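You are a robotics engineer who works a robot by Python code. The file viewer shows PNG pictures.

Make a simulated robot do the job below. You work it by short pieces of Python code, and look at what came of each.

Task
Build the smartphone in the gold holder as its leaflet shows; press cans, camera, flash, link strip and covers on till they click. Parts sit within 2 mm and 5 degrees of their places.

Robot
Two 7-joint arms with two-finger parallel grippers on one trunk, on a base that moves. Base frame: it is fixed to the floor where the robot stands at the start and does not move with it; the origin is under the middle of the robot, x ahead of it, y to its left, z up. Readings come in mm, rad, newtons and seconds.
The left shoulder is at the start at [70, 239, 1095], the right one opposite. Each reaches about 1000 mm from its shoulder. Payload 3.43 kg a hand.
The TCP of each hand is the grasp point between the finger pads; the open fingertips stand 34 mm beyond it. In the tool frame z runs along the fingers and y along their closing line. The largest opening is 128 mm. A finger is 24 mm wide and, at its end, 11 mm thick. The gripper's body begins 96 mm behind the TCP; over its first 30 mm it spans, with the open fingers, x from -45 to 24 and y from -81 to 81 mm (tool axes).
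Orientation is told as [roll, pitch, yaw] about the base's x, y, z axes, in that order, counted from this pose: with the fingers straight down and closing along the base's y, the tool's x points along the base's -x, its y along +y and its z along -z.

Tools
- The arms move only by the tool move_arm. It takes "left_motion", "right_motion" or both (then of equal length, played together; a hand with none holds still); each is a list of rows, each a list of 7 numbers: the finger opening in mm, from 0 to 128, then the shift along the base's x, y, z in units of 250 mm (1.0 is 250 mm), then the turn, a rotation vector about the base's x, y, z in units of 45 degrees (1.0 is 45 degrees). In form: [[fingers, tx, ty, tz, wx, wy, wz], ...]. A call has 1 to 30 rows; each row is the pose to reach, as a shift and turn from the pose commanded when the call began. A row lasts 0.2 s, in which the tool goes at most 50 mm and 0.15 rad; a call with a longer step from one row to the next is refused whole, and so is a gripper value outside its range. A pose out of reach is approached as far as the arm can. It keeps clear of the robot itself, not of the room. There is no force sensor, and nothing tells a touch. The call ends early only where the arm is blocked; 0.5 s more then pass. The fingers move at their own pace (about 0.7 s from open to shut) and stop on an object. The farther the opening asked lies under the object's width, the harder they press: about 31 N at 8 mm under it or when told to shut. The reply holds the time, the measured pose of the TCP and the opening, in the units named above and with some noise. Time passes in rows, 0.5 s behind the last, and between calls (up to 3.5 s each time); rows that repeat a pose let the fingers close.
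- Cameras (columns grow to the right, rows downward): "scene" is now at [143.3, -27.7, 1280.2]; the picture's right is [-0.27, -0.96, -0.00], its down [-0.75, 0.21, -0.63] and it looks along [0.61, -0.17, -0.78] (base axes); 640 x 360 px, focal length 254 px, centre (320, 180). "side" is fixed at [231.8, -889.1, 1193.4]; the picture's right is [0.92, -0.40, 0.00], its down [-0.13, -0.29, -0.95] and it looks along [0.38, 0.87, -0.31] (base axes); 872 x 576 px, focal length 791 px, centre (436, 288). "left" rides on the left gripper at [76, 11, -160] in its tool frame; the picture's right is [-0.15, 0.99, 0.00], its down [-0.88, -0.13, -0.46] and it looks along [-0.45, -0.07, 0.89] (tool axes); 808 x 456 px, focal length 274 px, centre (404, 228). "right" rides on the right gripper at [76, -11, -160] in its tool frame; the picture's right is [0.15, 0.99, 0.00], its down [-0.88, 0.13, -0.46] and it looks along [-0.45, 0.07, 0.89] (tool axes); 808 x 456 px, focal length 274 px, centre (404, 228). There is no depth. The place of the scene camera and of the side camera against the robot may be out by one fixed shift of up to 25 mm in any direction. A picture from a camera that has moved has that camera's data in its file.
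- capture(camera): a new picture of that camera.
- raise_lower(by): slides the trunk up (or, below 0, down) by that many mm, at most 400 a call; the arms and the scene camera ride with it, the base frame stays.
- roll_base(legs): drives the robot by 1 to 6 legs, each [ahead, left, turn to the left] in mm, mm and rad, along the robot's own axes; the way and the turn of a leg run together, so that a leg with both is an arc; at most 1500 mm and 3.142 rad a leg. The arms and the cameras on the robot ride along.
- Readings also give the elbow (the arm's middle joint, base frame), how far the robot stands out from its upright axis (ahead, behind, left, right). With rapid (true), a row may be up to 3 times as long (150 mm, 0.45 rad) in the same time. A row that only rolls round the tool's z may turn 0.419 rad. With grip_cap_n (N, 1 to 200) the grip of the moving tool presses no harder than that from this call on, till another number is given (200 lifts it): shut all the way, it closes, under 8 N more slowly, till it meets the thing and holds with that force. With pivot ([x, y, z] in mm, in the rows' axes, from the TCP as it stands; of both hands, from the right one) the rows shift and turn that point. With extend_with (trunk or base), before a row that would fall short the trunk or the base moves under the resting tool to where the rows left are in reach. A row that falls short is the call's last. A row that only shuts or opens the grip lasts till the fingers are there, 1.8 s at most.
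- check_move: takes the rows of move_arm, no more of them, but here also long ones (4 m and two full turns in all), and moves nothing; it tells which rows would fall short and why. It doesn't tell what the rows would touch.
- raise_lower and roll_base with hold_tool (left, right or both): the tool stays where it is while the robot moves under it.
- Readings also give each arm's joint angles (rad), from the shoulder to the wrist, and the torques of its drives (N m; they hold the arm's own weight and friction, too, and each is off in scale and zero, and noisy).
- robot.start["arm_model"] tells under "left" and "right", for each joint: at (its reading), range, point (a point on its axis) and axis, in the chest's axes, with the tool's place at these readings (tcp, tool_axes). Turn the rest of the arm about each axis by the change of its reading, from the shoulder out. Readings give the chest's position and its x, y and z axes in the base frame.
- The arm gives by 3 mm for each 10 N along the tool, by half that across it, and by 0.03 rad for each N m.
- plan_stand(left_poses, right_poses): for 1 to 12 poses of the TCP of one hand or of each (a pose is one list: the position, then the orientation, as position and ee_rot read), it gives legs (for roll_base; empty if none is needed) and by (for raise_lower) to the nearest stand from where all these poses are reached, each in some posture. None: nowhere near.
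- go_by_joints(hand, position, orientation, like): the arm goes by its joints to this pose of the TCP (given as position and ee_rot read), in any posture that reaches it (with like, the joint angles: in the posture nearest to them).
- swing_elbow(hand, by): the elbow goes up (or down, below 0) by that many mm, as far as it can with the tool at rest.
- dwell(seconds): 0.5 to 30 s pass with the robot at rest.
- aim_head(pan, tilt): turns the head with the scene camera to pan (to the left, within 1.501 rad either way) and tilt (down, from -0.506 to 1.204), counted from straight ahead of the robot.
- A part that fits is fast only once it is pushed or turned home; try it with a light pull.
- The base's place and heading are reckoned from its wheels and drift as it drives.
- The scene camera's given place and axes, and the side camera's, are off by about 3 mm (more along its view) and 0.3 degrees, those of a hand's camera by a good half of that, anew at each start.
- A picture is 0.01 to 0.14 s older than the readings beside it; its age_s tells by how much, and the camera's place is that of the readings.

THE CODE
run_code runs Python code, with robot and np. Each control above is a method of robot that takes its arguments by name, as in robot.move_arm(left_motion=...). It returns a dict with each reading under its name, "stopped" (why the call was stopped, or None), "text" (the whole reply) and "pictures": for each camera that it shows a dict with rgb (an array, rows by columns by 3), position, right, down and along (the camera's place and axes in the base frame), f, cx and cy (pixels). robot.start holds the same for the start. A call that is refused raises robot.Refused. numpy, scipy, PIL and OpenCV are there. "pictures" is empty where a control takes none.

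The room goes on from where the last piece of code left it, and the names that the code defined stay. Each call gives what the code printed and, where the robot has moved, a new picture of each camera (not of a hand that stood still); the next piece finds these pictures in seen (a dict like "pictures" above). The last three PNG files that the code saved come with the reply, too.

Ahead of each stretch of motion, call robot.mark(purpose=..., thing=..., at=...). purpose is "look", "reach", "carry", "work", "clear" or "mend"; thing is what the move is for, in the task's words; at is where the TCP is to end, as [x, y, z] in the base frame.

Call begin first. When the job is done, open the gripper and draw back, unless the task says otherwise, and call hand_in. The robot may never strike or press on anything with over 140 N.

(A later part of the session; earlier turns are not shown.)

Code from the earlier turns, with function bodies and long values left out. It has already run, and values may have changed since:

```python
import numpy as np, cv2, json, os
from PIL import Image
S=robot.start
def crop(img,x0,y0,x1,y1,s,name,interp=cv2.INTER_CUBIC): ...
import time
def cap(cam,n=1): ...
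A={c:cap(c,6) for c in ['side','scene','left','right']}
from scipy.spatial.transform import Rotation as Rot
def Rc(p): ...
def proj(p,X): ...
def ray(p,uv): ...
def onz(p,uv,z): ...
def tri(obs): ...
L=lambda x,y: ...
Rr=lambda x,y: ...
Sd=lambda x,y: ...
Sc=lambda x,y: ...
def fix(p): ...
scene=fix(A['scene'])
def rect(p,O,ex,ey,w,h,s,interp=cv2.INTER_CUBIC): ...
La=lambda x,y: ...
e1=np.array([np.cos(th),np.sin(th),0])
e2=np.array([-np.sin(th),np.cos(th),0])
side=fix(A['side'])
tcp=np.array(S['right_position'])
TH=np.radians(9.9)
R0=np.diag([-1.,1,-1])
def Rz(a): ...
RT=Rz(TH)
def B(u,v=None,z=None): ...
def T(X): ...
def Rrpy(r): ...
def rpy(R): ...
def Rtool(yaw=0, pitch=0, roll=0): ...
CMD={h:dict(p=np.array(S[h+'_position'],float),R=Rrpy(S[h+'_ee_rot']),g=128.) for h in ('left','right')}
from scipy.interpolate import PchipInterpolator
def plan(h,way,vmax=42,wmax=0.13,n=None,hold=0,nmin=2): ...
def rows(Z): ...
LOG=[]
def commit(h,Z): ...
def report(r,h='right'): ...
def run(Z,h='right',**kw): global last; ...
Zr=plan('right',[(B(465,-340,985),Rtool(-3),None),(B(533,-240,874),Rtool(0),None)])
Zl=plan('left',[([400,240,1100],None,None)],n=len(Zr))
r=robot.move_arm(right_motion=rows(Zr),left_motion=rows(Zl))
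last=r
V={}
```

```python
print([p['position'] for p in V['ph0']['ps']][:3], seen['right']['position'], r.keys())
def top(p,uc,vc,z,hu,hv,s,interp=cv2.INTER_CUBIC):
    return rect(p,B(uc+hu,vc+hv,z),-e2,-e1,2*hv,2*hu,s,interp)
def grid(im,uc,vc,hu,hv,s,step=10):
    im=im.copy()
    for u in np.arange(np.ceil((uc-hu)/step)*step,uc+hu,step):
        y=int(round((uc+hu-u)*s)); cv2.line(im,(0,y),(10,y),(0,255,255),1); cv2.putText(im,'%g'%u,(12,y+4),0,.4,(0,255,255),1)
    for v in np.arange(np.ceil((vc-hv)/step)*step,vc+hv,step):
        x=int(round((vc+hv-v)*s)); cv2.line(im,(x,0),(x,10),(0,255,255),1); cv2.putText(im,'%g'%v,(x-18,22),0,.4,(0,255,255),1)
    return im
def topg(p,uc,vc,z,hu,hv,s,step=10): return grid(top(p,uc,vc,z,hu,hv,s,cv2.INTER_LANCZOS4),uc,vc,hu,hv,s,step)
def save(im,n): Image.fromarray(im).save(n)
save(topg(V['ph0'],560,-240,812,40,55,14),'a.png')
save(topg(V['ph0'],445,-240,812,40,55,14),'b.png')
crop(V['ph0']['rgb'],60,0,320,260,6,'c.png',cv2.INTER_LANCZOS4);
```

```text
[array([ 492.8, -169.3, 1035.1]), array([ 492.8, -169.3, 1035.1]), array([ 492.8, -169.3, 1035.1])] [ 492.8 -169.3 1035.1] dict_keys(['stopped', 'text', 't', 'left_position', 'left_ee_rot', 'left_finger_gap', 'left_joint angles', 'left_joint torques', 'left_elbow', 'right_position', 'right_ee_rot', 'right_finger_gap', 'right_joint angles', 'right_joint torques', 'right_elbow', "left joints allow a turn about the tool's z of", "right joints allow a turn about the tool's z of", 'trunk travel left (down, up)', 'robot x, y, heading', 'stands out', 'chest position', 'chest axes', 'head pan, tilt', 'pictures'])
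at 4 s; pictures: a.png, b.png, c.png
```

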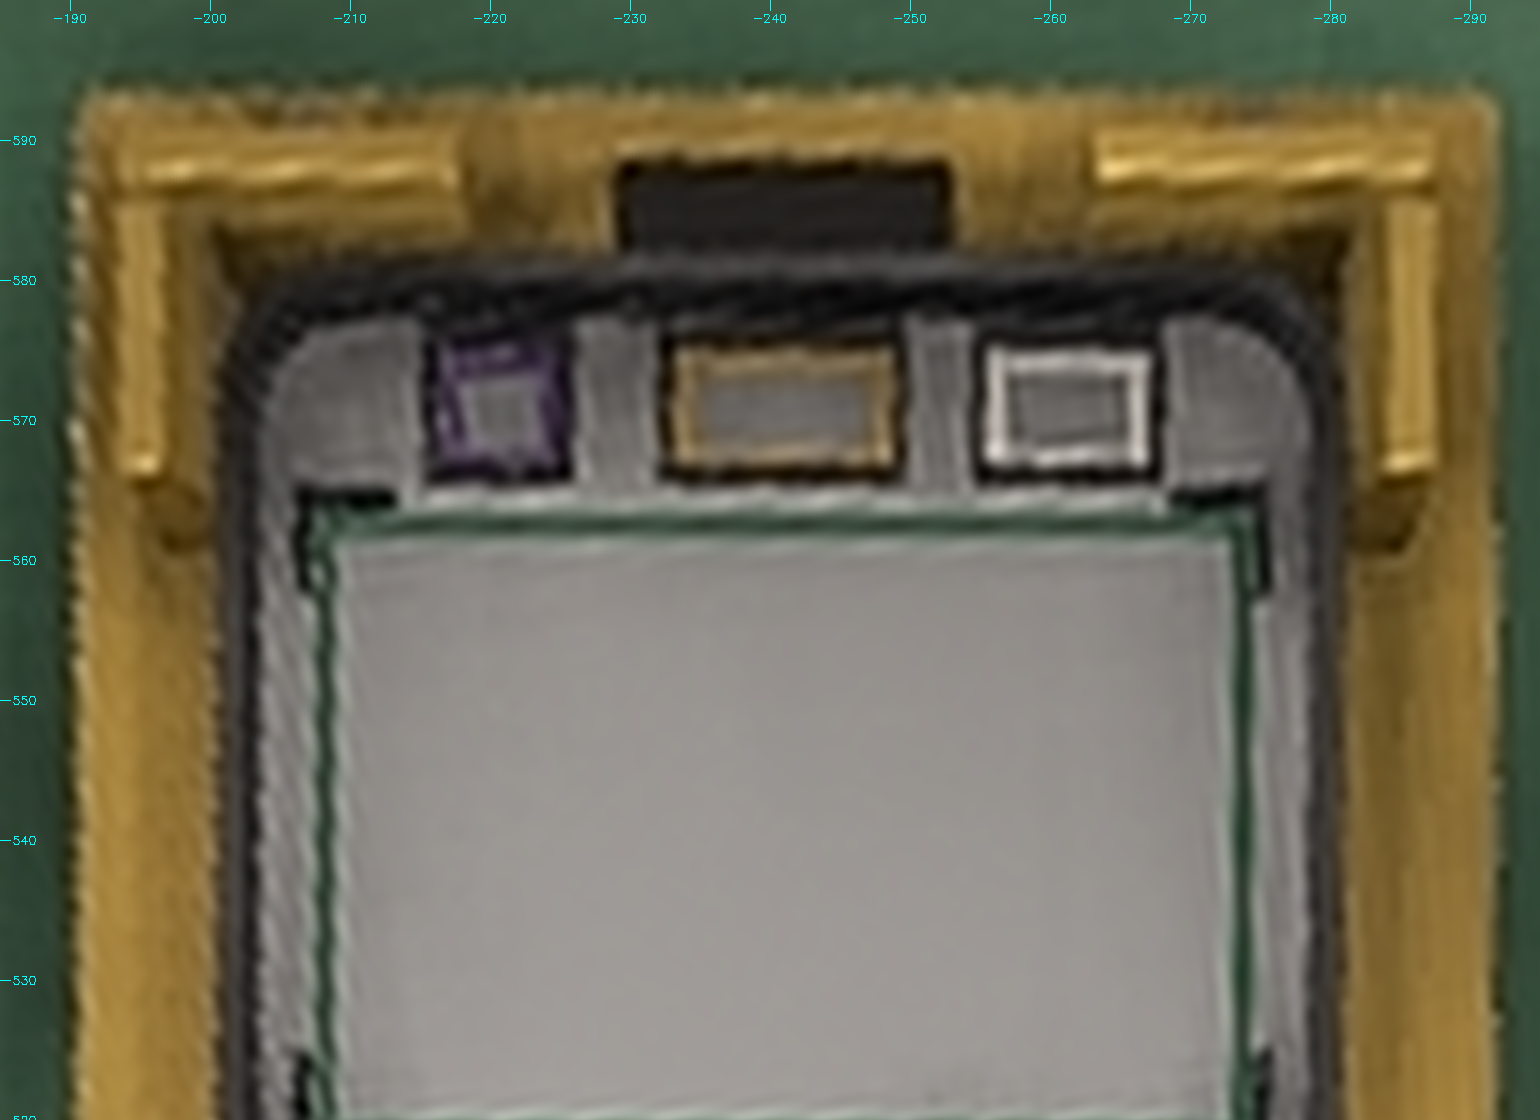

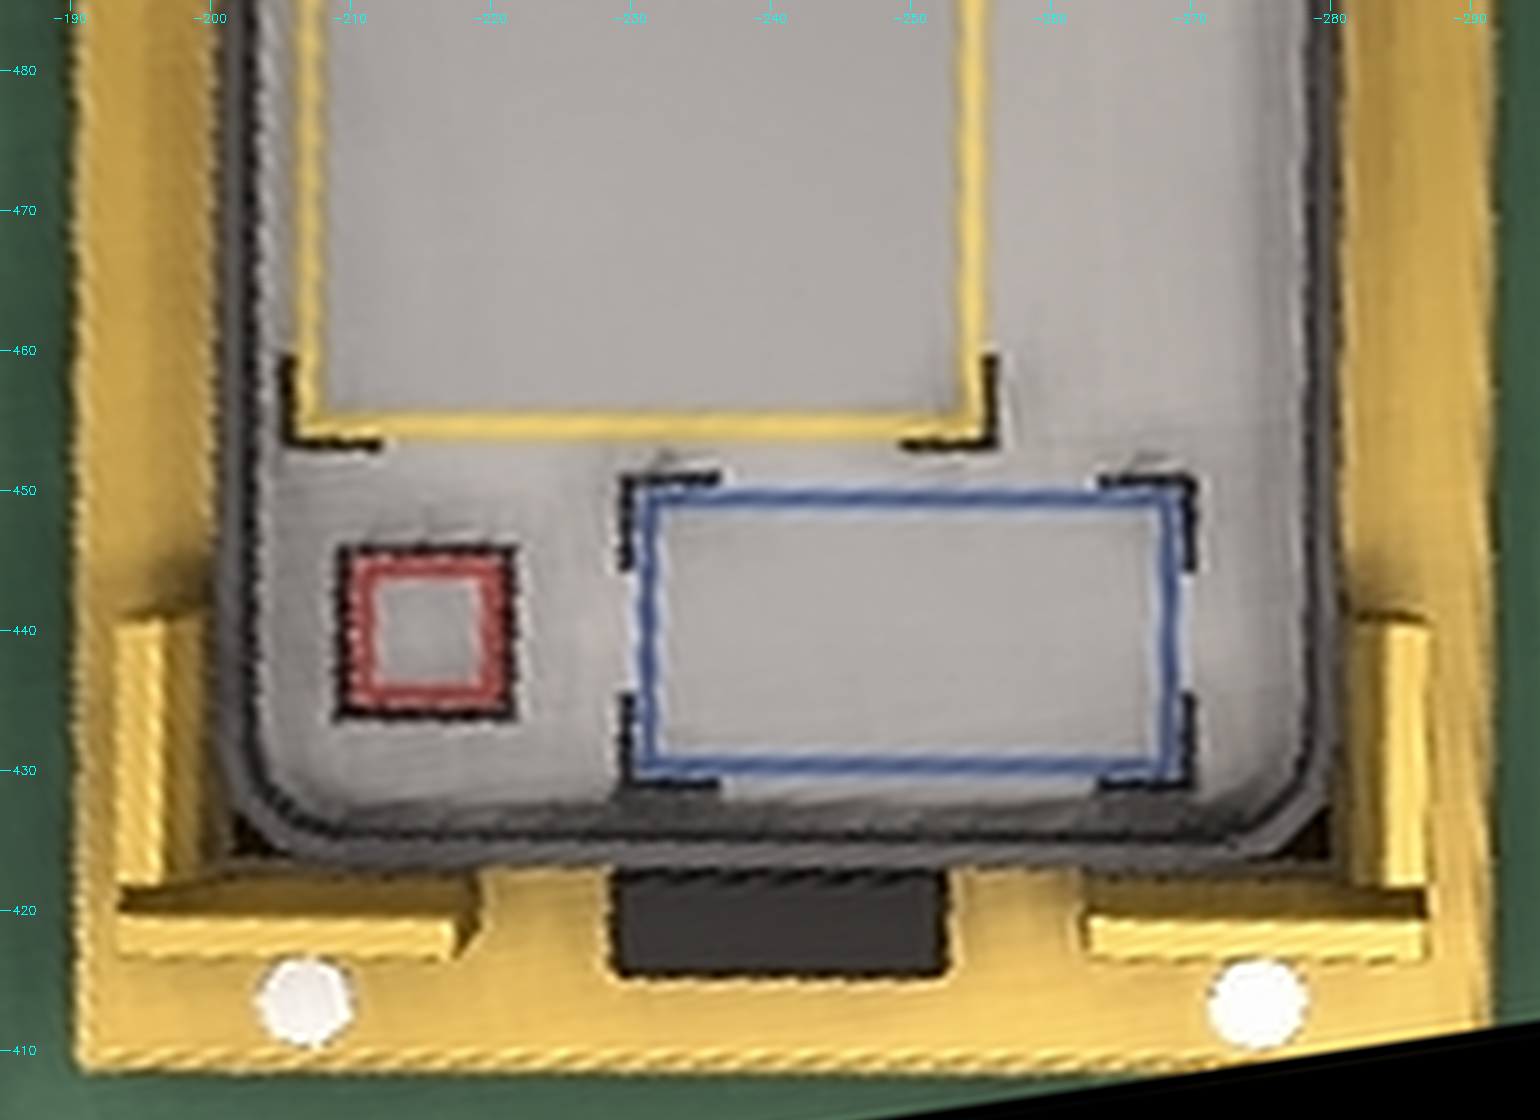

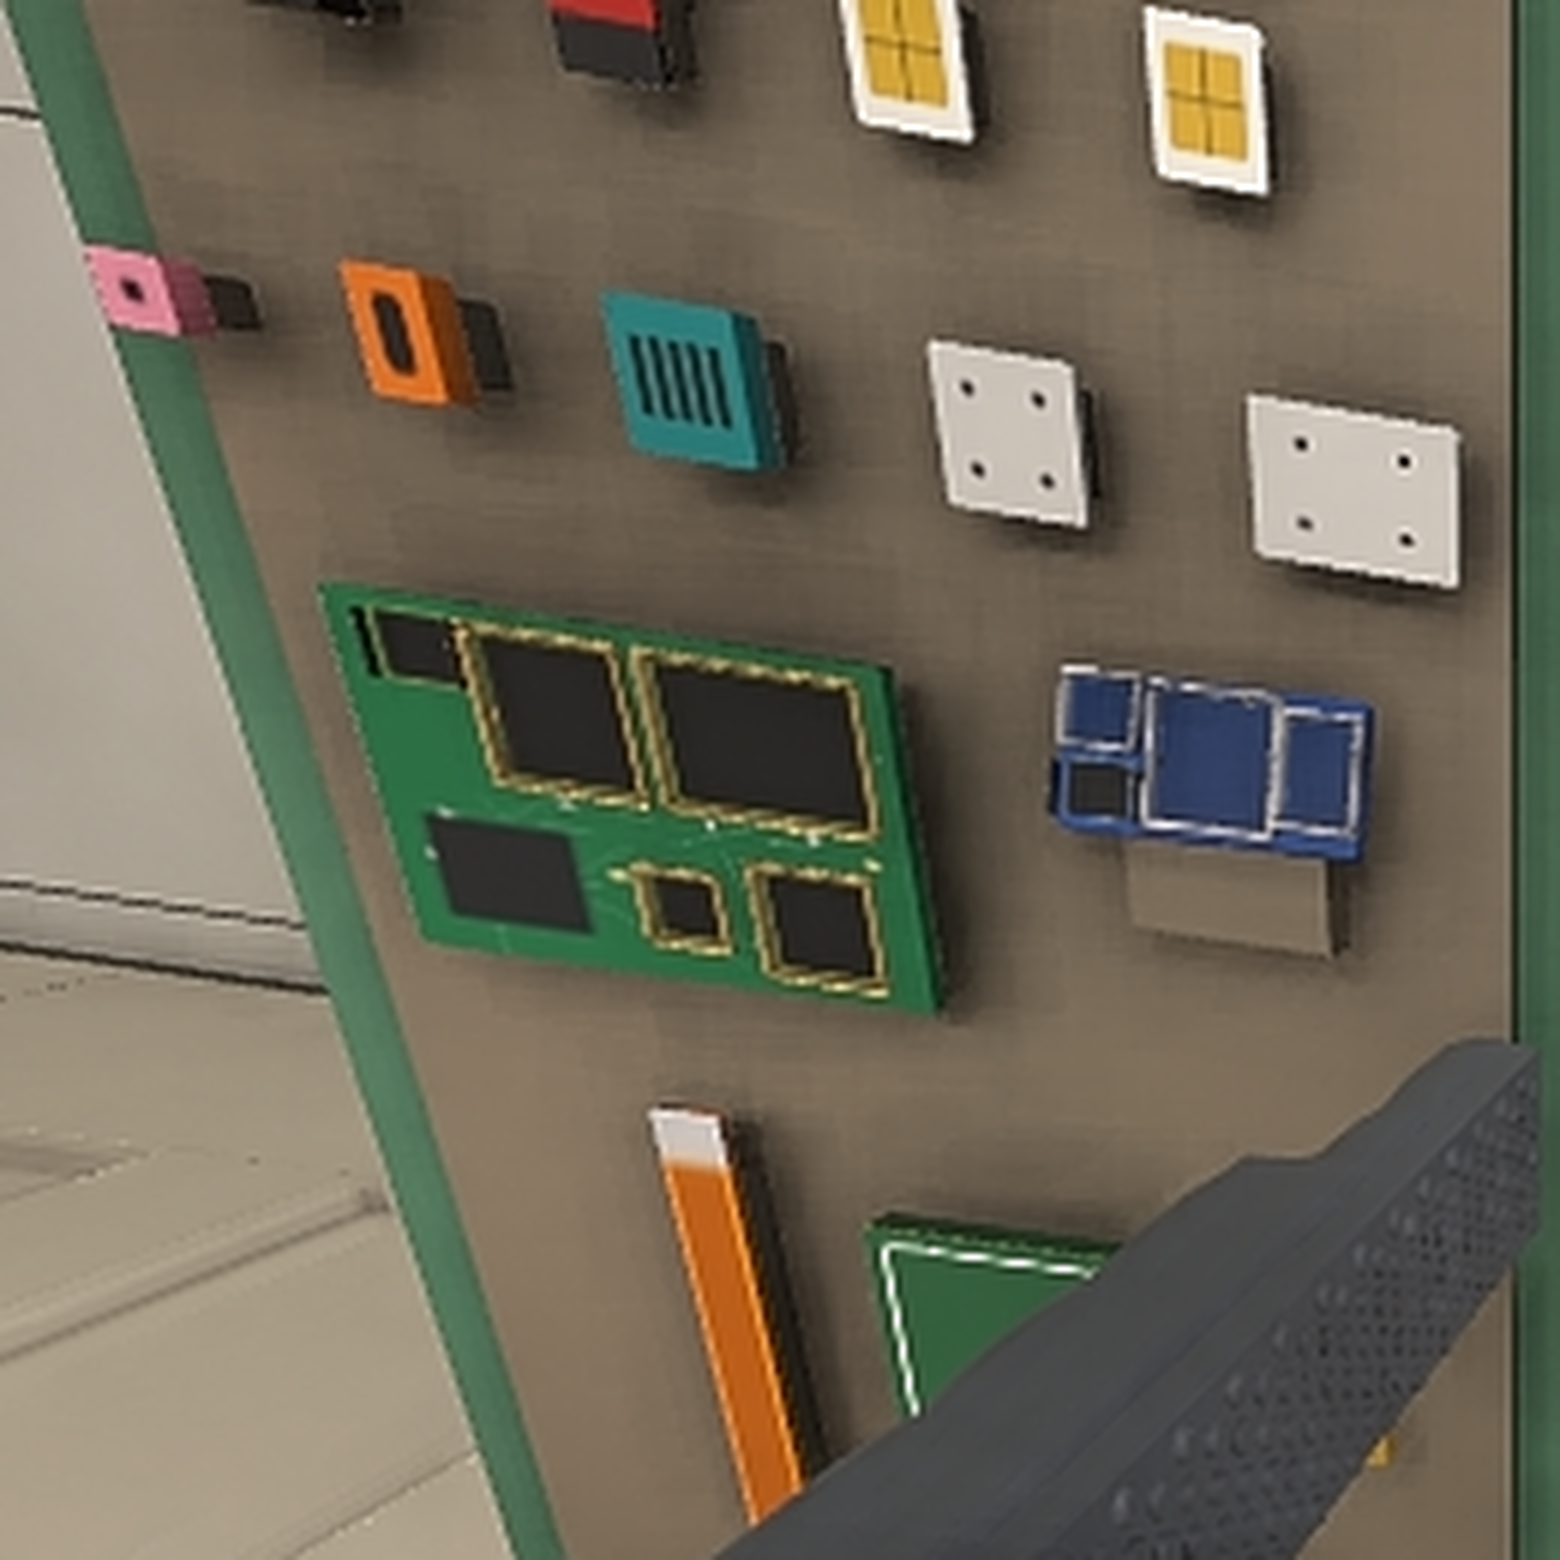

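```python
src=r'''
import numpy as np, cv2
from scipy.optimize import least_squares
from scipy.ndimage import gaussian_filter
def rpoly(u,v,z,lu,lv,a=0.,r=0.,n=4):
    if r<=0: P=np.array([[1,1],[-1,1],[-1,-1],[1,-1]])*[lu/2,lv/2]
    else:
        P=[]
        for k,(su,sv) in enumerate([(1,1),(-1,1),(-1,-1),(1,-1)]):
            for t in (np.arange(n)+.5)/n:
                an=(k+t)*np.pi/2; P.append([su*(lu/2-r)+r*np.cos(an)/np.cos(np.pi/4/n),sv*(lv/2-r)+r*np.sin(an)/np.cos(np.pi/4/n)])
        P=np.array(P)
    c,s=np.cos(np.radians(a)),np.sin(np.radians(a)); P=P@np.array([[c,s],[-s,c]])
    return np.c_[P[:,0]+u,P[:,1]+v,np.full(len(P),z,float)]
def disc(u,v,z,d,n=20):
    t=np.arange(n)*2*np.pi/n; return np.c_[u+d/2*np.cos(t),v+d/2*np.sin(t),np.full(n,z,float)]
def prism(P,h,name,split=True,topname=None):
    """P ccw top polygon; returns side faces (culled) and the top"""
    out=[];n=len(P); nrm=np.cross(P[1]-P[0],P[2]-P[1]); nrm/=np.linalg.norm(nrm)
    for i in range(n):
        a,b=P[i],P[(i+1)%n]
        out.append((name+'_s%d'%(i if n==4 else int(i*4/n+.5)%4) if split else name+'_s',np.array([b,a,a-nrm*h,b-nrm*h]),True))
    out.append((topname or name,P,False)); return out
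def cover(uv,x0,y0,W,H,ss):
    q=(uv-[x0,y0])*ss
    xa,ya=np.maximum(np.floor(q.min(0)).astype(int)-1,0); xb,yb=np.minimum(np.ceil(q.max(0)).astype(int)+1,[W*ss,H*ss])
    if xa>=xb or ya>=yb: return None
    ar=np.sum(q[:,0]*np.roll(q[:,1],-1)-q[:,1]*np.roll(q[:,0],-1)); sg=1 if ar>0 else -1
    xs=(np.arange(xa,xb)+.5)[None,:];ys=(np.arange(ya,yb)+.5)[:,None]; d=None
    for i in range(len(q)):
        a=q[i];e=q[(i+1)%len(q)]-a;l=np.hypot(*e)
        if l<1e-6: continue
        di=sg*(e[0]*(ys-a[1])-e[1]*(xs-a[0]))/l
        d=di if d is None else np.minimum(d,di)
    if d is None: return None
    return (slice(ya,yb),slice(xa,xb)),np.clip(d+.5,0,1),sg
def layers(projf,prims,roi,psf,ss=3):
    x0,y0,x1,y1=roi;W=x1-x0;H=y1-y0
    names=['bg']
    for p in prims:
        if p[0] not in names: names.append(p[0])
    M=np.zeros((len(names),H*ss,W*ss),np.float32); rem=np.ones((H*ss,W*ss),np.float32)
    for p in prims[::-1]:
        c=cover(projf(p[1]),x0,y0,W,H,ss)
        if c is None: continue
        sl,a,sg=c
        if len(p)>2 and p[2] and sg>0: continue
        a=np.minimum(a,rem[sl]); M[names.index(p[0])][sl]+=a; rem[sl]-=a
    M[0]+=rem
    M=M.reshape(len(names),H,ss,W,ss).mean((2,4))
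    s1,k,s2=psf
    M=gaussian_filter(M,(0,s1,s1),mode='nearest')
    if k: M=M+k*(M-gaussian_filter(M,(0,s2,s2),mode='nearest'))
    return names,M
def solve_view(img,projf,prims,roi,psf,wmask,ss=3,grad=('bg',)):
    x0,y0,x1,y1=roi
    names,M=layers(projf,prims,roi,psf,ss)
    w=wmask.copy()
    yy,xx=np.mgrid[0:y1-y0,0:x1-x0]; xx=xx/(x1-x0)-.5; yy=yy/(y1-y0)-.5
    cols=[m for m in M]
    for g in grad:
        if g in names:
            m=M[names.index(g)]; cols+= [m*xx,m*yy,m*xx*xx,m*yy*yy,m*xx*yy] if g=='bg' else [m*xx,m*yy]
    A_=np.stack([c.ravel() for c in cols],1); I=img[y0:y1,x0:x1].reshape(-1,3).astype(float); ww=w.ravel()[:,None]
    mu=(I*ww).sum(0)/max(ww.sum(),1)
    C=np.linalg.solve((A_*ww).T@(A_*ww)+0.02*np.eye(A_.shape[1]),(A_*ww).T@((I-mu)*ww))
    syn=A_@C+mu
    return ((syn-I)*ww),syn.reshape(y1-y0,x1-x0,3),dict(zip(names,C+mu))
'''
open('fitlib.py','w').write(src); exec(src)
PSF={'right':(0.45,0.8,1.0),'left':(0.9,0,1),'side':(0.4,0.8,1.0),'scene':(0.6,0.3,1.0)}
A['right']=cap('right',1) if False else A['right']
V['r0']=A['right'];V['l0']=A['left'];V['side0']=side;V['scene0']=scene
for k,c in [('r0','right'),('l0','left'),('side0','side'),('scene0','scene'),('ph0','right')]: V[k]['cam']=c
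save(np.hstack([topg(V['ph0'],490,-405,810,70,85,5.5),topg(V['r0'],490,-405,810,70,85,5.5)]),'a.png')
save(topg(V['ph0'],500,-105,808,90,100,8),'b.png')
crop(side['rgb'],360,390,580,515,8,'c.png',cv2.INTER_LANCZOS4);
```

```text
at 4 s; pictures: a.png, b.png, c.png
```

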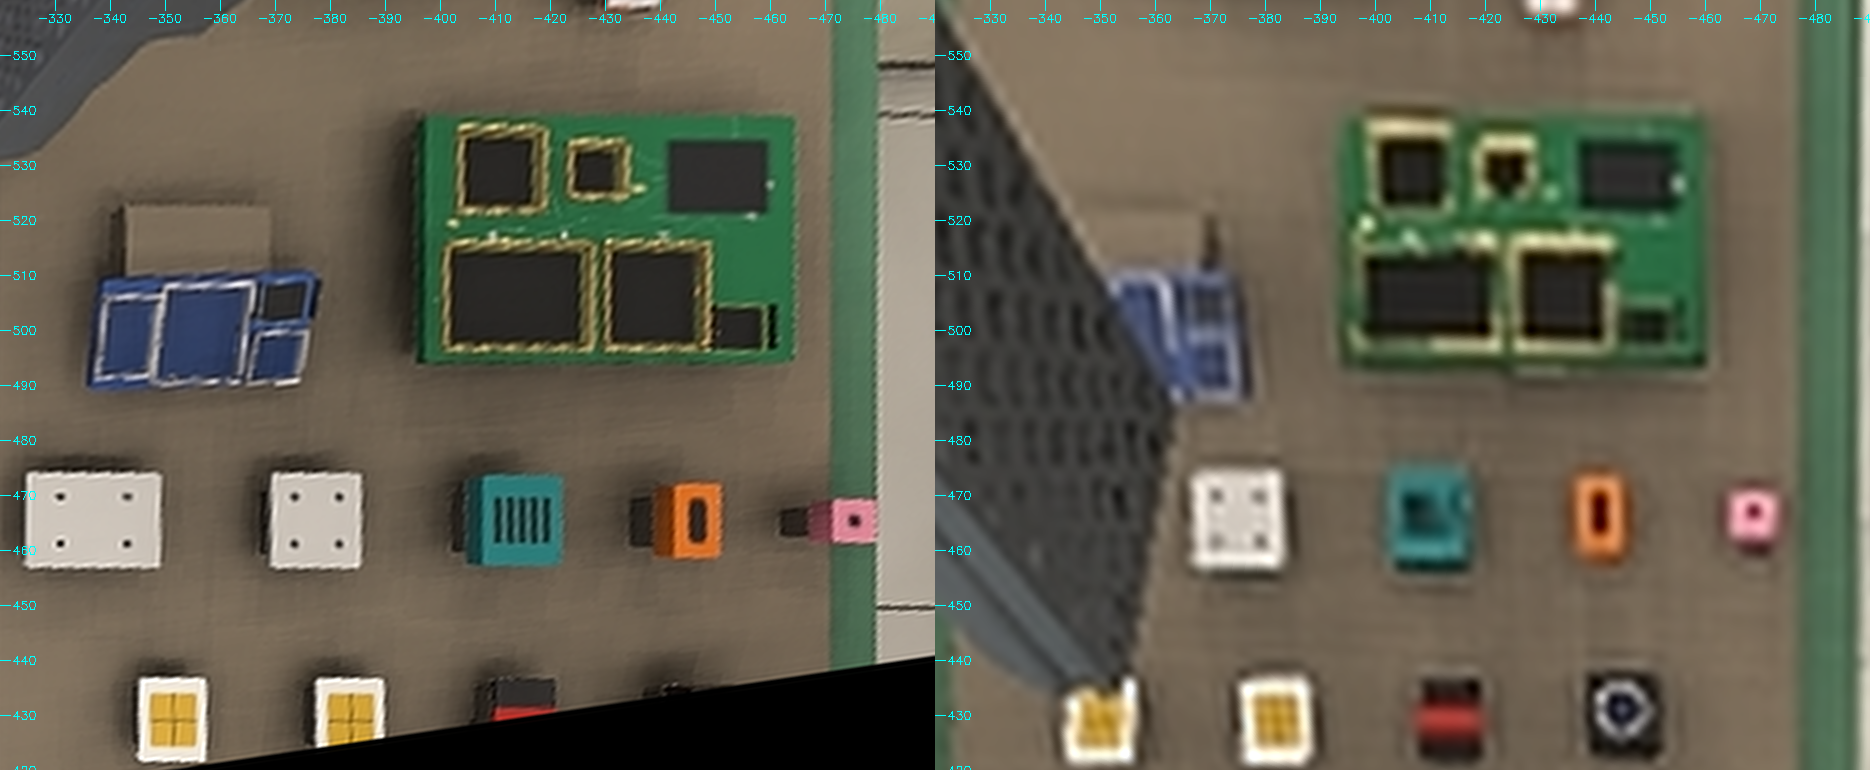

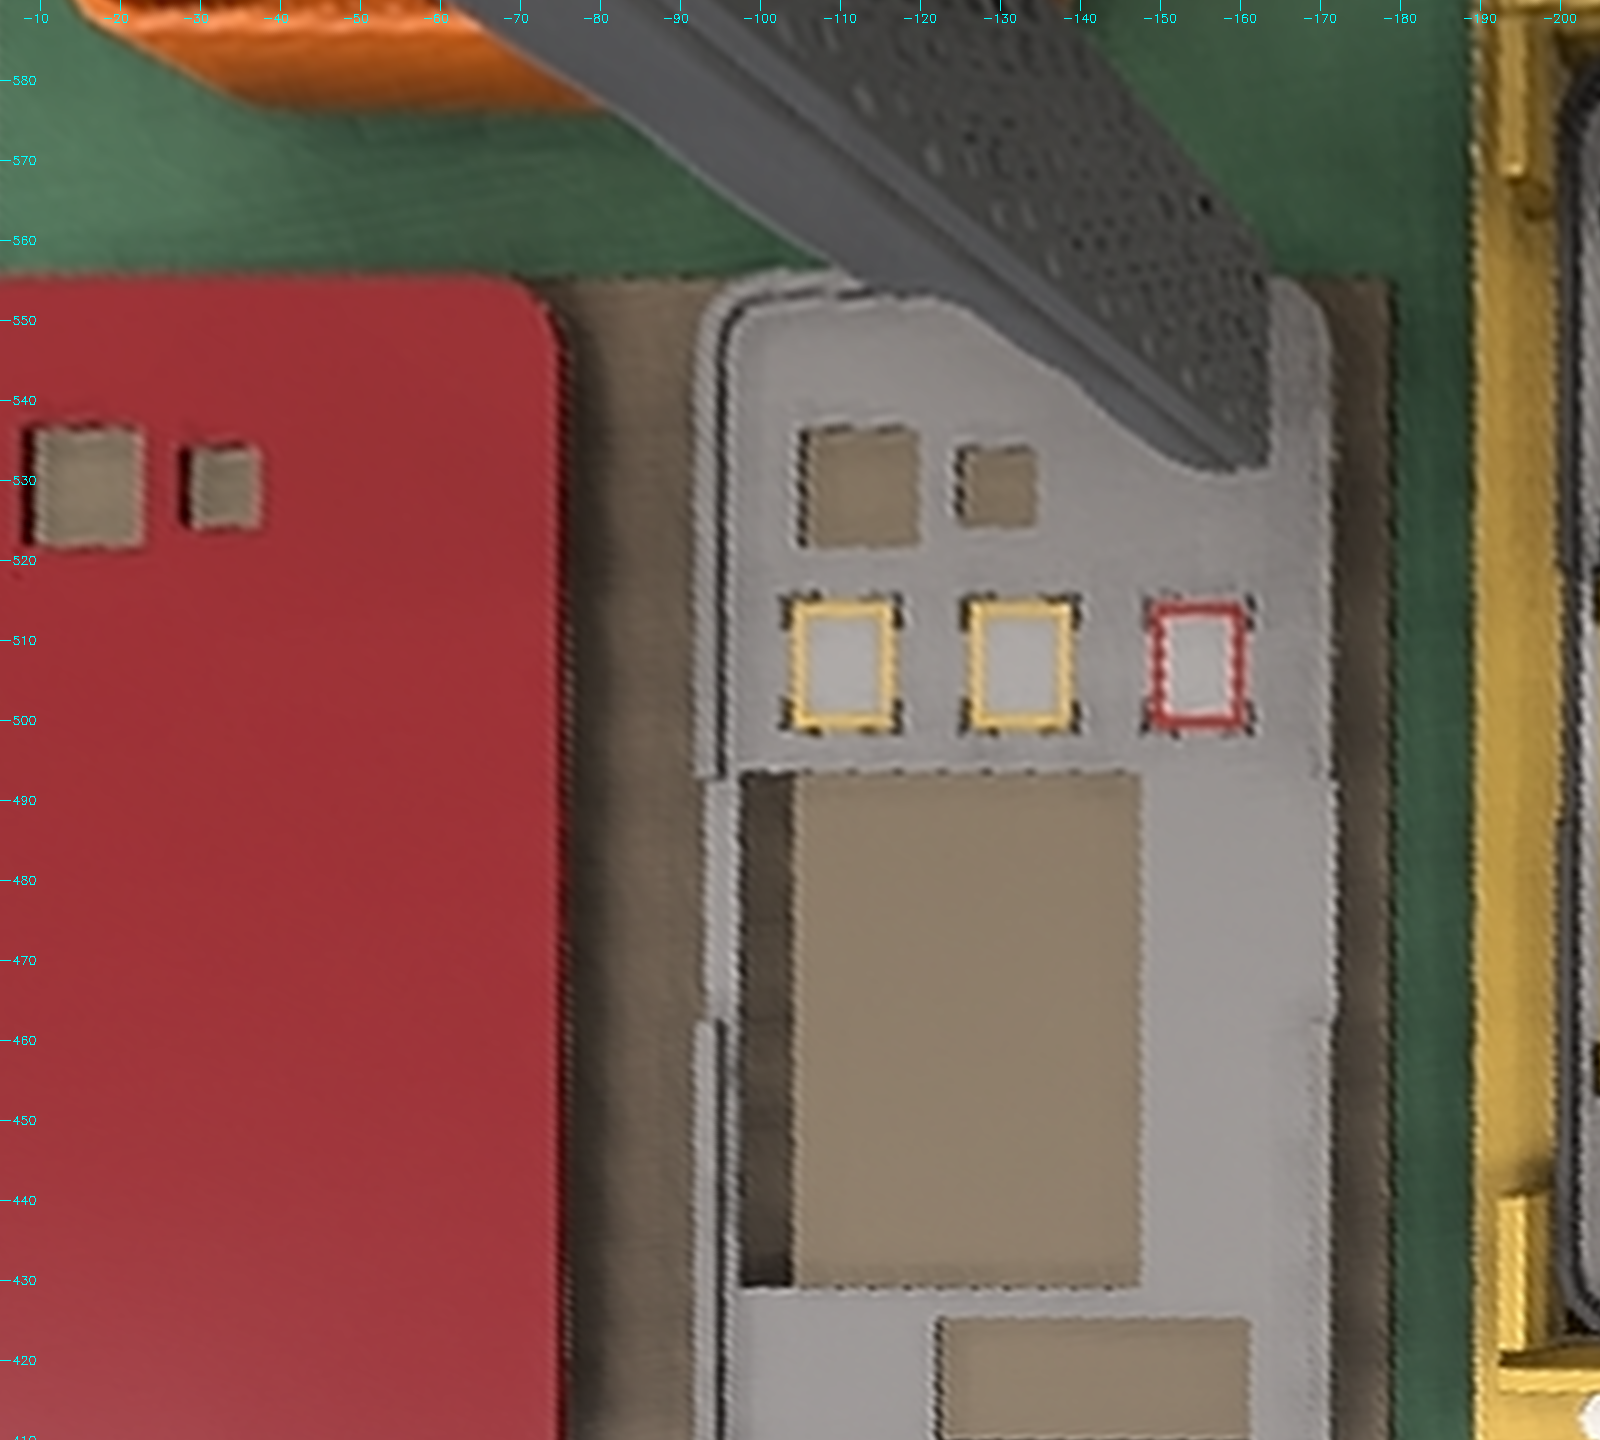

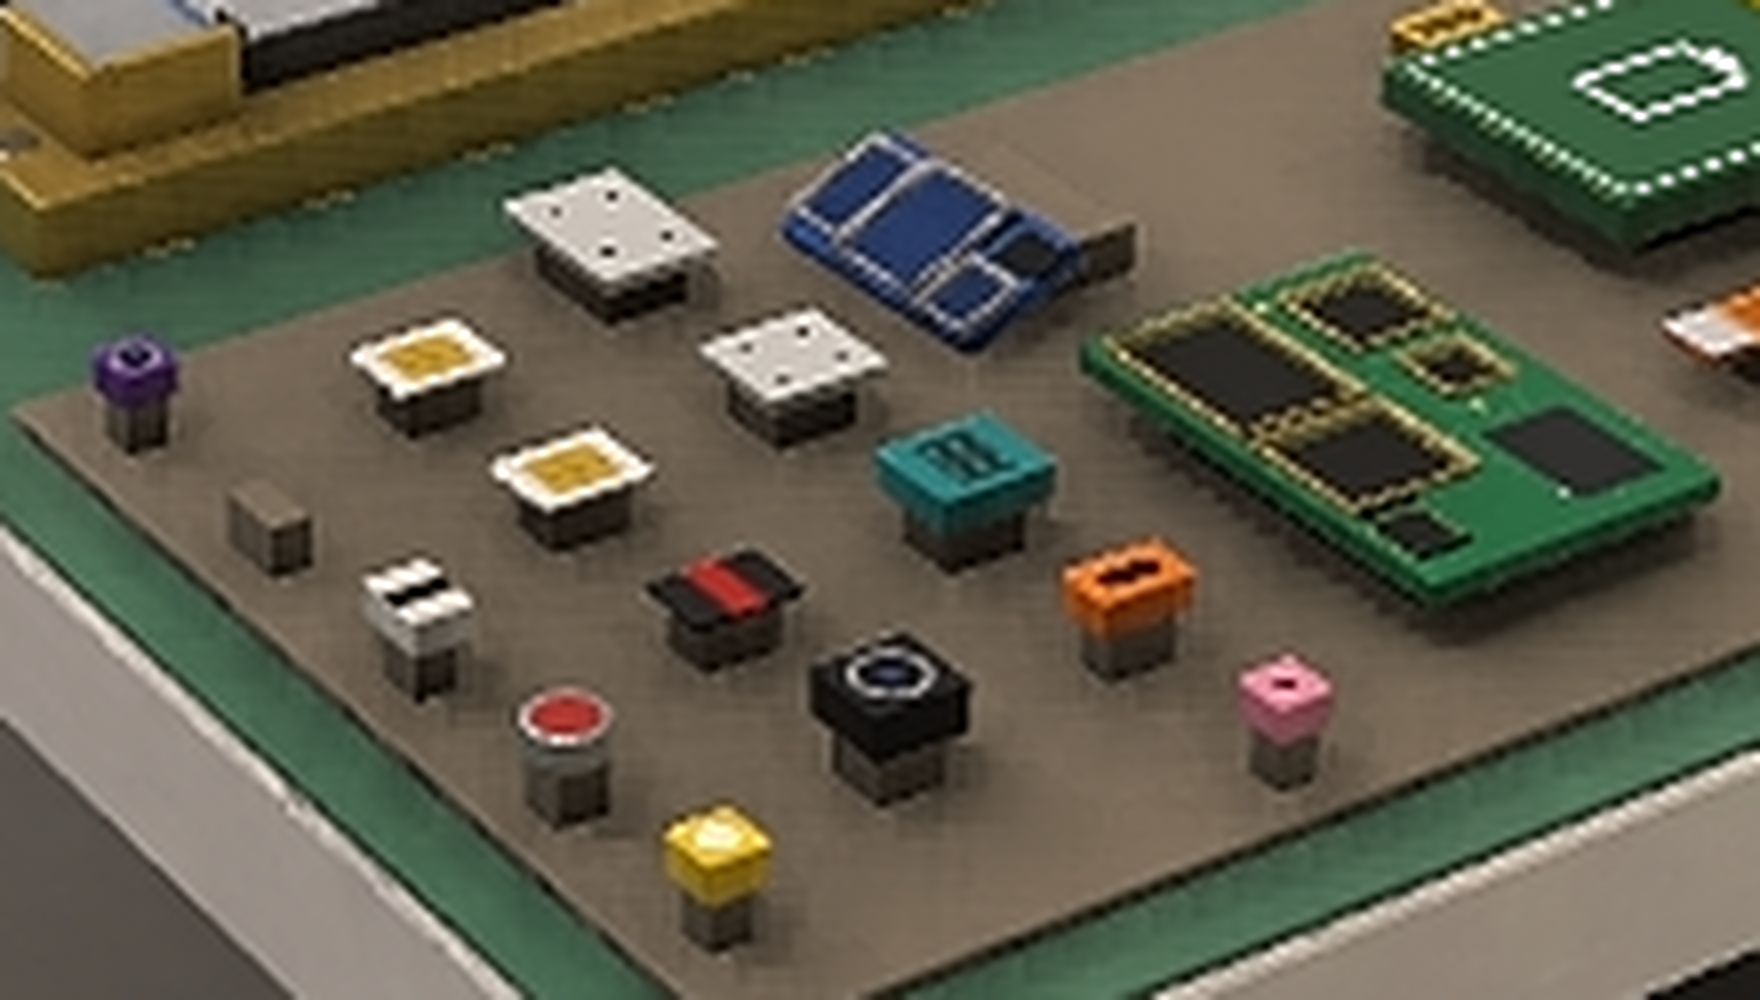

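```python
def pj(p):
    Rm=RT.T@Rc(p); o=T(p['position']); f=p['f']; c=np.array([p['cx'],p['cy']])
    def F(X):
        q=(np.asarray(X,float)-o)@Rm; return c+f*q[...,:2]/q[...,2:3]
    return F
def onzT(p,uv,z): return T(onz(p,uv,z))
def loc(q,du,dv):
    c,s=np.cos(np.radians(q['a'])),np.sin(np.radians(q['a'])); return q['u']+c*du-s*dv,q['v']+s*du+c*dv
def part_prims(q,ped=True):
    out=[];u,v,z,a=q['u'],q['v'],q['z'],q['a'];k=q['kind']
    if ped and q.get('pu'): out+=prism(rpoly(u,v,z-q['h'],q['pu'],q['pv'],0),q['ph'],'ped')
    if k=='round': out+=prism(disc(u,v,z,q['lu']),q['h'],'body')
    else: out+=prism(rpoly(u,v,z,q['lu'],q['lv'],a,q.get('r',0)),q['h'],'body')
    d=q.get('dec')
    if d=='disc': out.append(('d1',disc(u,v,z,q['d1'])))
    if d=='lens': out+=[('d1',disc(u,v,z,q['d1'])),('d2',disc(u,v,z,q['d2']))]
    if d=='rect': out.append(('d1',rpoly(u,v,z,q['d1'],q['d2'],a)))
    if d=='slot': out.append(('d1',rpoly(u,v,z,q['d1'],q['d2'],a,min(q['d1'],q['d2'])*.49,2)))
    if d=='dots': out+=[('d1',disc(*loc(q,su*q['d1'],sv*q['d2']),z,1.6,8)) for su in(-1,1) for sv in(-1,1)]
    if d=='grill': out+=[('d1',rpoly(*loc(q,0,i*q['d2']),z,q['d1'],1.2,a)) for i in range(-2,3)]
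    return out
def mk(kind,u,v,z,lu,lv,h,dec=None,d1=0,d2=0,ped=True,**kw):
    q=dict(kind=kind,u=u,v=v,z=z,a=0.,lu=lu,lv=lv,h=h,dec=dec,d1=d1,d2=d2,**kw)
    if ped: q.update(pu=lu*.7,pv=lv*.7,ph=8.)
    return q
PT={'flash':mk('box',396.3,-459.7,811.5,8,8,5,'disc',6),
'motor':mk('round',396.3,-430.6,811,10,10,4,'disc',8),
'sensor':mk('box',396.4,-400.1,811,8,11,4,'rect',8,3),
'fcam':mk('round',396.3,-335.4,811,9,9,4.5,'lens',5,3.5),
'cam':mk('box',428.8,-445.4,812.5,13,13,6,'lens',9,7),
'sd':mk('box',428.8,-413,808,15,11,1,'rect',5,11),
'sim1':mk('box',428.6,-381.6,808,15,12,1,'rect',10,8),
'sim2':mk('box',428.6,-349.6,808,15,12,1,'rect',10,8),
'mic':mk('box',465,-469,811,8,8,4,'disc',2),
'usb':mk('box',465,-441,811,13,8,4,'slot',8,3),
'spk':mk('box',465,-410,811,16,14,4,'grill',8,2.1),
'can1':mk('box',465,-374.6,808,17,16,1,'dots',4.2,4),
'can2':mk('box',465,-335,808,17,24,1,'dots',4.2,6),
}
def roi_of(F,prims,m,shape):
    uv=np.concatenate([F(p[1]) for p in prims]); a=np.floor(uv.min(0)-m).astype(int); b=np.ceil(uv.max(0)+m).astype(int)
    return (max(a[0],0),max(a[1],0),min(b[0],shape[1]),min(b[1],shape[0]))
def fit_joint(primf,q,views,shared,per=('u','v'),m=3,show=None,wf=None,prior=None,ss=3,grad=('bg',),nfev=25,init=None):
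    """views: list of view dicts; shared/per: parameter names"""
    Fs=[pj(p) for p in views]; ns=len(shared); npv=len(per)
    q0=[dict(q,**(init[i] if init else {})) for i in range(len(views))]
    rois=[roi_of(F,primf(qq),m,p['rgb'].shape) for F,p,qq in zip(Fs,views,q0)]
    ws=[np.ones((r[3]-r[1],r[2]-r[0])) if wf is None else wf(p,r) for p,r in zip(views,rois)]
    x0=np.array([q[k] for k in shared]+[qq[k] for qq in q0 for k in per],float)
    def qi(x,i): return dict(q,**dict(zip(shared,x[:ns])),**dict(zip(per,x[ns+i*npv:ns+(i+1)*npv])))
    def one(x,i,full=False):
        o=solve_view(views[i]['rgb'],Fs[i],primf(qi(x,i)),rois[i],PSF[views[i]['cam']],ws[i],ss,grad)
        return o if full else o[0].ravel()
    pw=np.array([(prior or {}).get(k,5.) for k in shared]+[(prior or {}).get(k,1.) for _ in views for k in per])
    def res(x): return np.concatenate([one(x,i) for i in range(len(views))]+[(x-x0)*pw])
    def jac(x):
        base=[one(x,i) for i in range(len(views))]; off=np.r_[0,np.cumsum([len(b) for b in base])]
        J=np.zeros((off[-1]+len(x),len(x))); J[off[-1]:]=np.diag(pw)
        for j in range(len(x)):
            xx=x.copy(); xx[j]+=.06
            for i in (range(len(views)) if j<ns else [(j-ns)//npv]): J[off[i]:off[i+1],j]=(one(xx,i)-base[i])/.06
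        return J
    s=least_squares(res,x0,jac,loss='soft_l1',f_scale=15,max_nfev=nfev,xtol=1e-6,ftol=1e-4)
    out=[qi(s.x,i) for i in range(len(views))]
    if show is not None:
        for i in range(len(views)):
            r=rois[i]; _,syn,_=one(s.x,i,True); im=views[i]['rgb'][r[1]:r[3],r[0]:r[2]]
            show.append(np.vstack([im,np.clip(syn,0,255).astype(np.uint8)]))
    return out,np.sqrt(np.mean(s.fun**2))
def sheet(tiles,name,s=5,W=1700):
    rowsl=[];cur=[];w=0
    for t in tiles:
        t=cv2.resize(t,None,fx=s,fy=s,interpolation=cv2.INTER_NEAREST if s>=5 else cv2.INTER_CUBIC)[:,:W-4]
        if w+t.shape[1]+4>W and cur: rowsl.append(cur);cur=[];w=0
        cur.append(t);w+=t.shape[1]+4
    rowsl.append(cur); H=sum(max(t.shape[0] for t in r)+4 for r in rowsl); im=np.zeros((H,W,3),np.uint8);y=0
    for r in rowsl:
        x=0
        for t in r: im[y:y+t.shape[0],x:x+t.shape[1]]=t;x+=t.shape[1]+4
        y+=max(t.shape[0] for t in r)+4
    save(im,name)
def fmt(q,keys): return ' '.join('%s=%.2f'%(k,q[k]) for k in keys if k in q)
OBS={}  # landmark -> {view: pixel}
tiles=[];t0=time.time()
for k,q in PT.items():
    vs=['l0','side0']+([] if k in('sim2','can2') else ['r0'])+(['ph0'] if k in('sim2','mic','usb','spk','can1','can2') else [])
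    sh=['lu','h','pu','pv','ph','d1']+(['lv'] if q['kind']=='box' else [])+(['d2'] if q['dec']!='disc' else [])
    o,e=fit_joint(part_prims,q,[V[v] for v in vs],[],nfev=10)
    o,e=fit_joint(part_prims,q,[V[v] for v in vs],sh,show=tiles,init=[dict(u=a['u'],v=a['v']) for a in o],nfev=12,m=2)
    print(k,fmt(o[0],sh),'rms %.1f'%e,[(v,round(a['u'],1),round(a['v'],1)) for v,a in zip(vs,o)])
    OBS[k]={v:pj(V[v])([a['u'],a['v'],a['z']]) for v,a in zip(vs,o)}
    PT[k].update({s:o[0][s] for s in sh})
print(time.time()-t0); sheet(tiles,'a.png',5)
```

```text
flash lu=8.30 h=4.77 pu=5.67 pv=5.54 ph=7.11 d1=4.77 lv=8.19 rms 9.1 [('l0', np.float64(395.9), np.float64(-460.1)), ('side0', np.float64(397.3), np.float64(-458.6)), ('r0', np.float64(397.2), np.float64(-459.6))]
motor lu=9.95 h=3.94 pu=6.89 pv=6.69 ph=7.46 d1=8.18 rms 10.0 [('l0', np.float64(396.0), np.float64(-431.4)), ('side0', np.float64(397.2), np.float64(-429.9)), ('r0', np.float64(397.9), np.float64(-430.1))]
sensor lu=8.22 h=4.36 pu=5.64 pv=7.51 ph=7.04 d1=8.13 lv=11.05 d2=3.24 rms 8.9 [('l0', np.float64(395.7), np.float64(-400.3)), ('side0', np.float64(397.5), np.float64(-399.4)), ('r0', np.float64(397.4), np.float64(-399.9))]
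fcam lu=9.36 h=3.84 pu=5.64 pv=5.33 ph=7.50 d1=5.86 d2=5.14 rms 8.7 [('l0', np.float64(396.2), np.float64(-336.1)), ('side0', np.float64(397.6), np.float64(-335.3)), ('r0', np.float64(397.3), np.float64(-335.0))]
cam lu=12.59 h=5.94 pu=9.04 pv=8.98 ph=7.05 d1=9.33 lv=12.05 d2=7.72 rms 8.5 [('l0', np.float64(428.4), np.float64(-445.5)), ('side0', np.float64(429.9), np.float64(-444.2)), ('r0', np.float64(430.0), np.float64(-445.3))]
sd lu=14.35 h=0.87 pu=10.39 pv=7.35 ph=7.10 d1=4.87 lv=10.36 d2=11.05 rms 8.2 [('l0', np.float64(428.4), np.float64(-412.9)), ('side0', np.float64(429.5), np.float64(-413.2)), ('r0', np.float64(430.0), np.float64(-413.1))]
sim1 lu=14.98 h=0.86 pu=10.47 pv=8.00 ph=7.16 d1=9.83 lv=12.29 d2=8.43 rms 10.6 [('l0', np.float64(428.4), np.float64(-381.7)), ('side0', np.float64(429.7), np.float64(-381.7)), ('r0', np.float64(429.9), np.float64(-381.6))]
sim2 lu=15.33 h=0.81 pu=10.15 pv=8.45 ph=7.12 d1=9.73 lv=12.30 d2=8.50 rms 14.4 [('l0', np.float64(428.5), np.float64(-349.5)), ('side0', np.float64(429.6), np.float64(-350.0)), ('ph0', np.float64(428.9), np.float64(-352.3))]
mic lu=7.77 h=4.17 pu=5.53 pv=4.81 ph=7.47 d1=2.12 lv=7.73 rms 18.6 [('l0', np.float64(464.1), np.float64(-468.6)), ('side0', np.float64(466.0), np.float64(-467.6)), ('r0', np.float64(466.2), np.float64(-468.8)), ('ph0', np.float64(465.4), np.float64(-466.4))]
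usb lu=12.81 h=5.13 pu=9.05 pv=5.72 ph=6.45 d1=8.66 lv=8.80 d2=2.92 rms 17.5 [('l0', np.float64(464.6), np.float64(-441.5)), ('side0', np.float64(466.1), np.float64(-439.8)), ('r0', np.float64(466.3), np.float64(-441.1)), ('ph0', np.float64(466.0), np.float64(-442.8))]
spk lu=16.07 h=4.54 pu=11.02 pv=9.50 ph=6.97 d1=8.06 lv=12.22 d2=2.12 rms 16.0 [('l0', np.float64(464.7), np.float64(-410.7)), ('side0', np.float64(466.1), np.float64(-409.2)), ('r0', np.float64(466.1), np.float64(-409.9)), ('ph0', np.float64(465.5), np.float64(-410.0))]
can1 lu=17.47 h=1.94 pu=11.64 pv=11.34 ph=6.93 d1=4.33 lv=16.44 d2=4.09 rms 9.8 [('l0', np.float64(464.8), np.float64(-375.9)), ('side0', np.float64(466.6), np.float64(-373.7)), ('r0', np.float64(466.4), np.float64(-374.6)), ('ph0', np.float64(465.4), np.float64(-378.7))]
can2 lu=17.20 h=1.88 pu=12.23 pv=17.30 ph=6.77 d1=4.35 lv=24.64 d2=6.13 rms 11.2 [('l0', np.float64(465.1), np.float64(-335.5)), ('side0', np.float64(466.7), np.float64(-333.8)), ('ph0', np.float64(465.7), np.float64(-337.8))]
28.397868394851685
at 4 s; pictures: a.png
```

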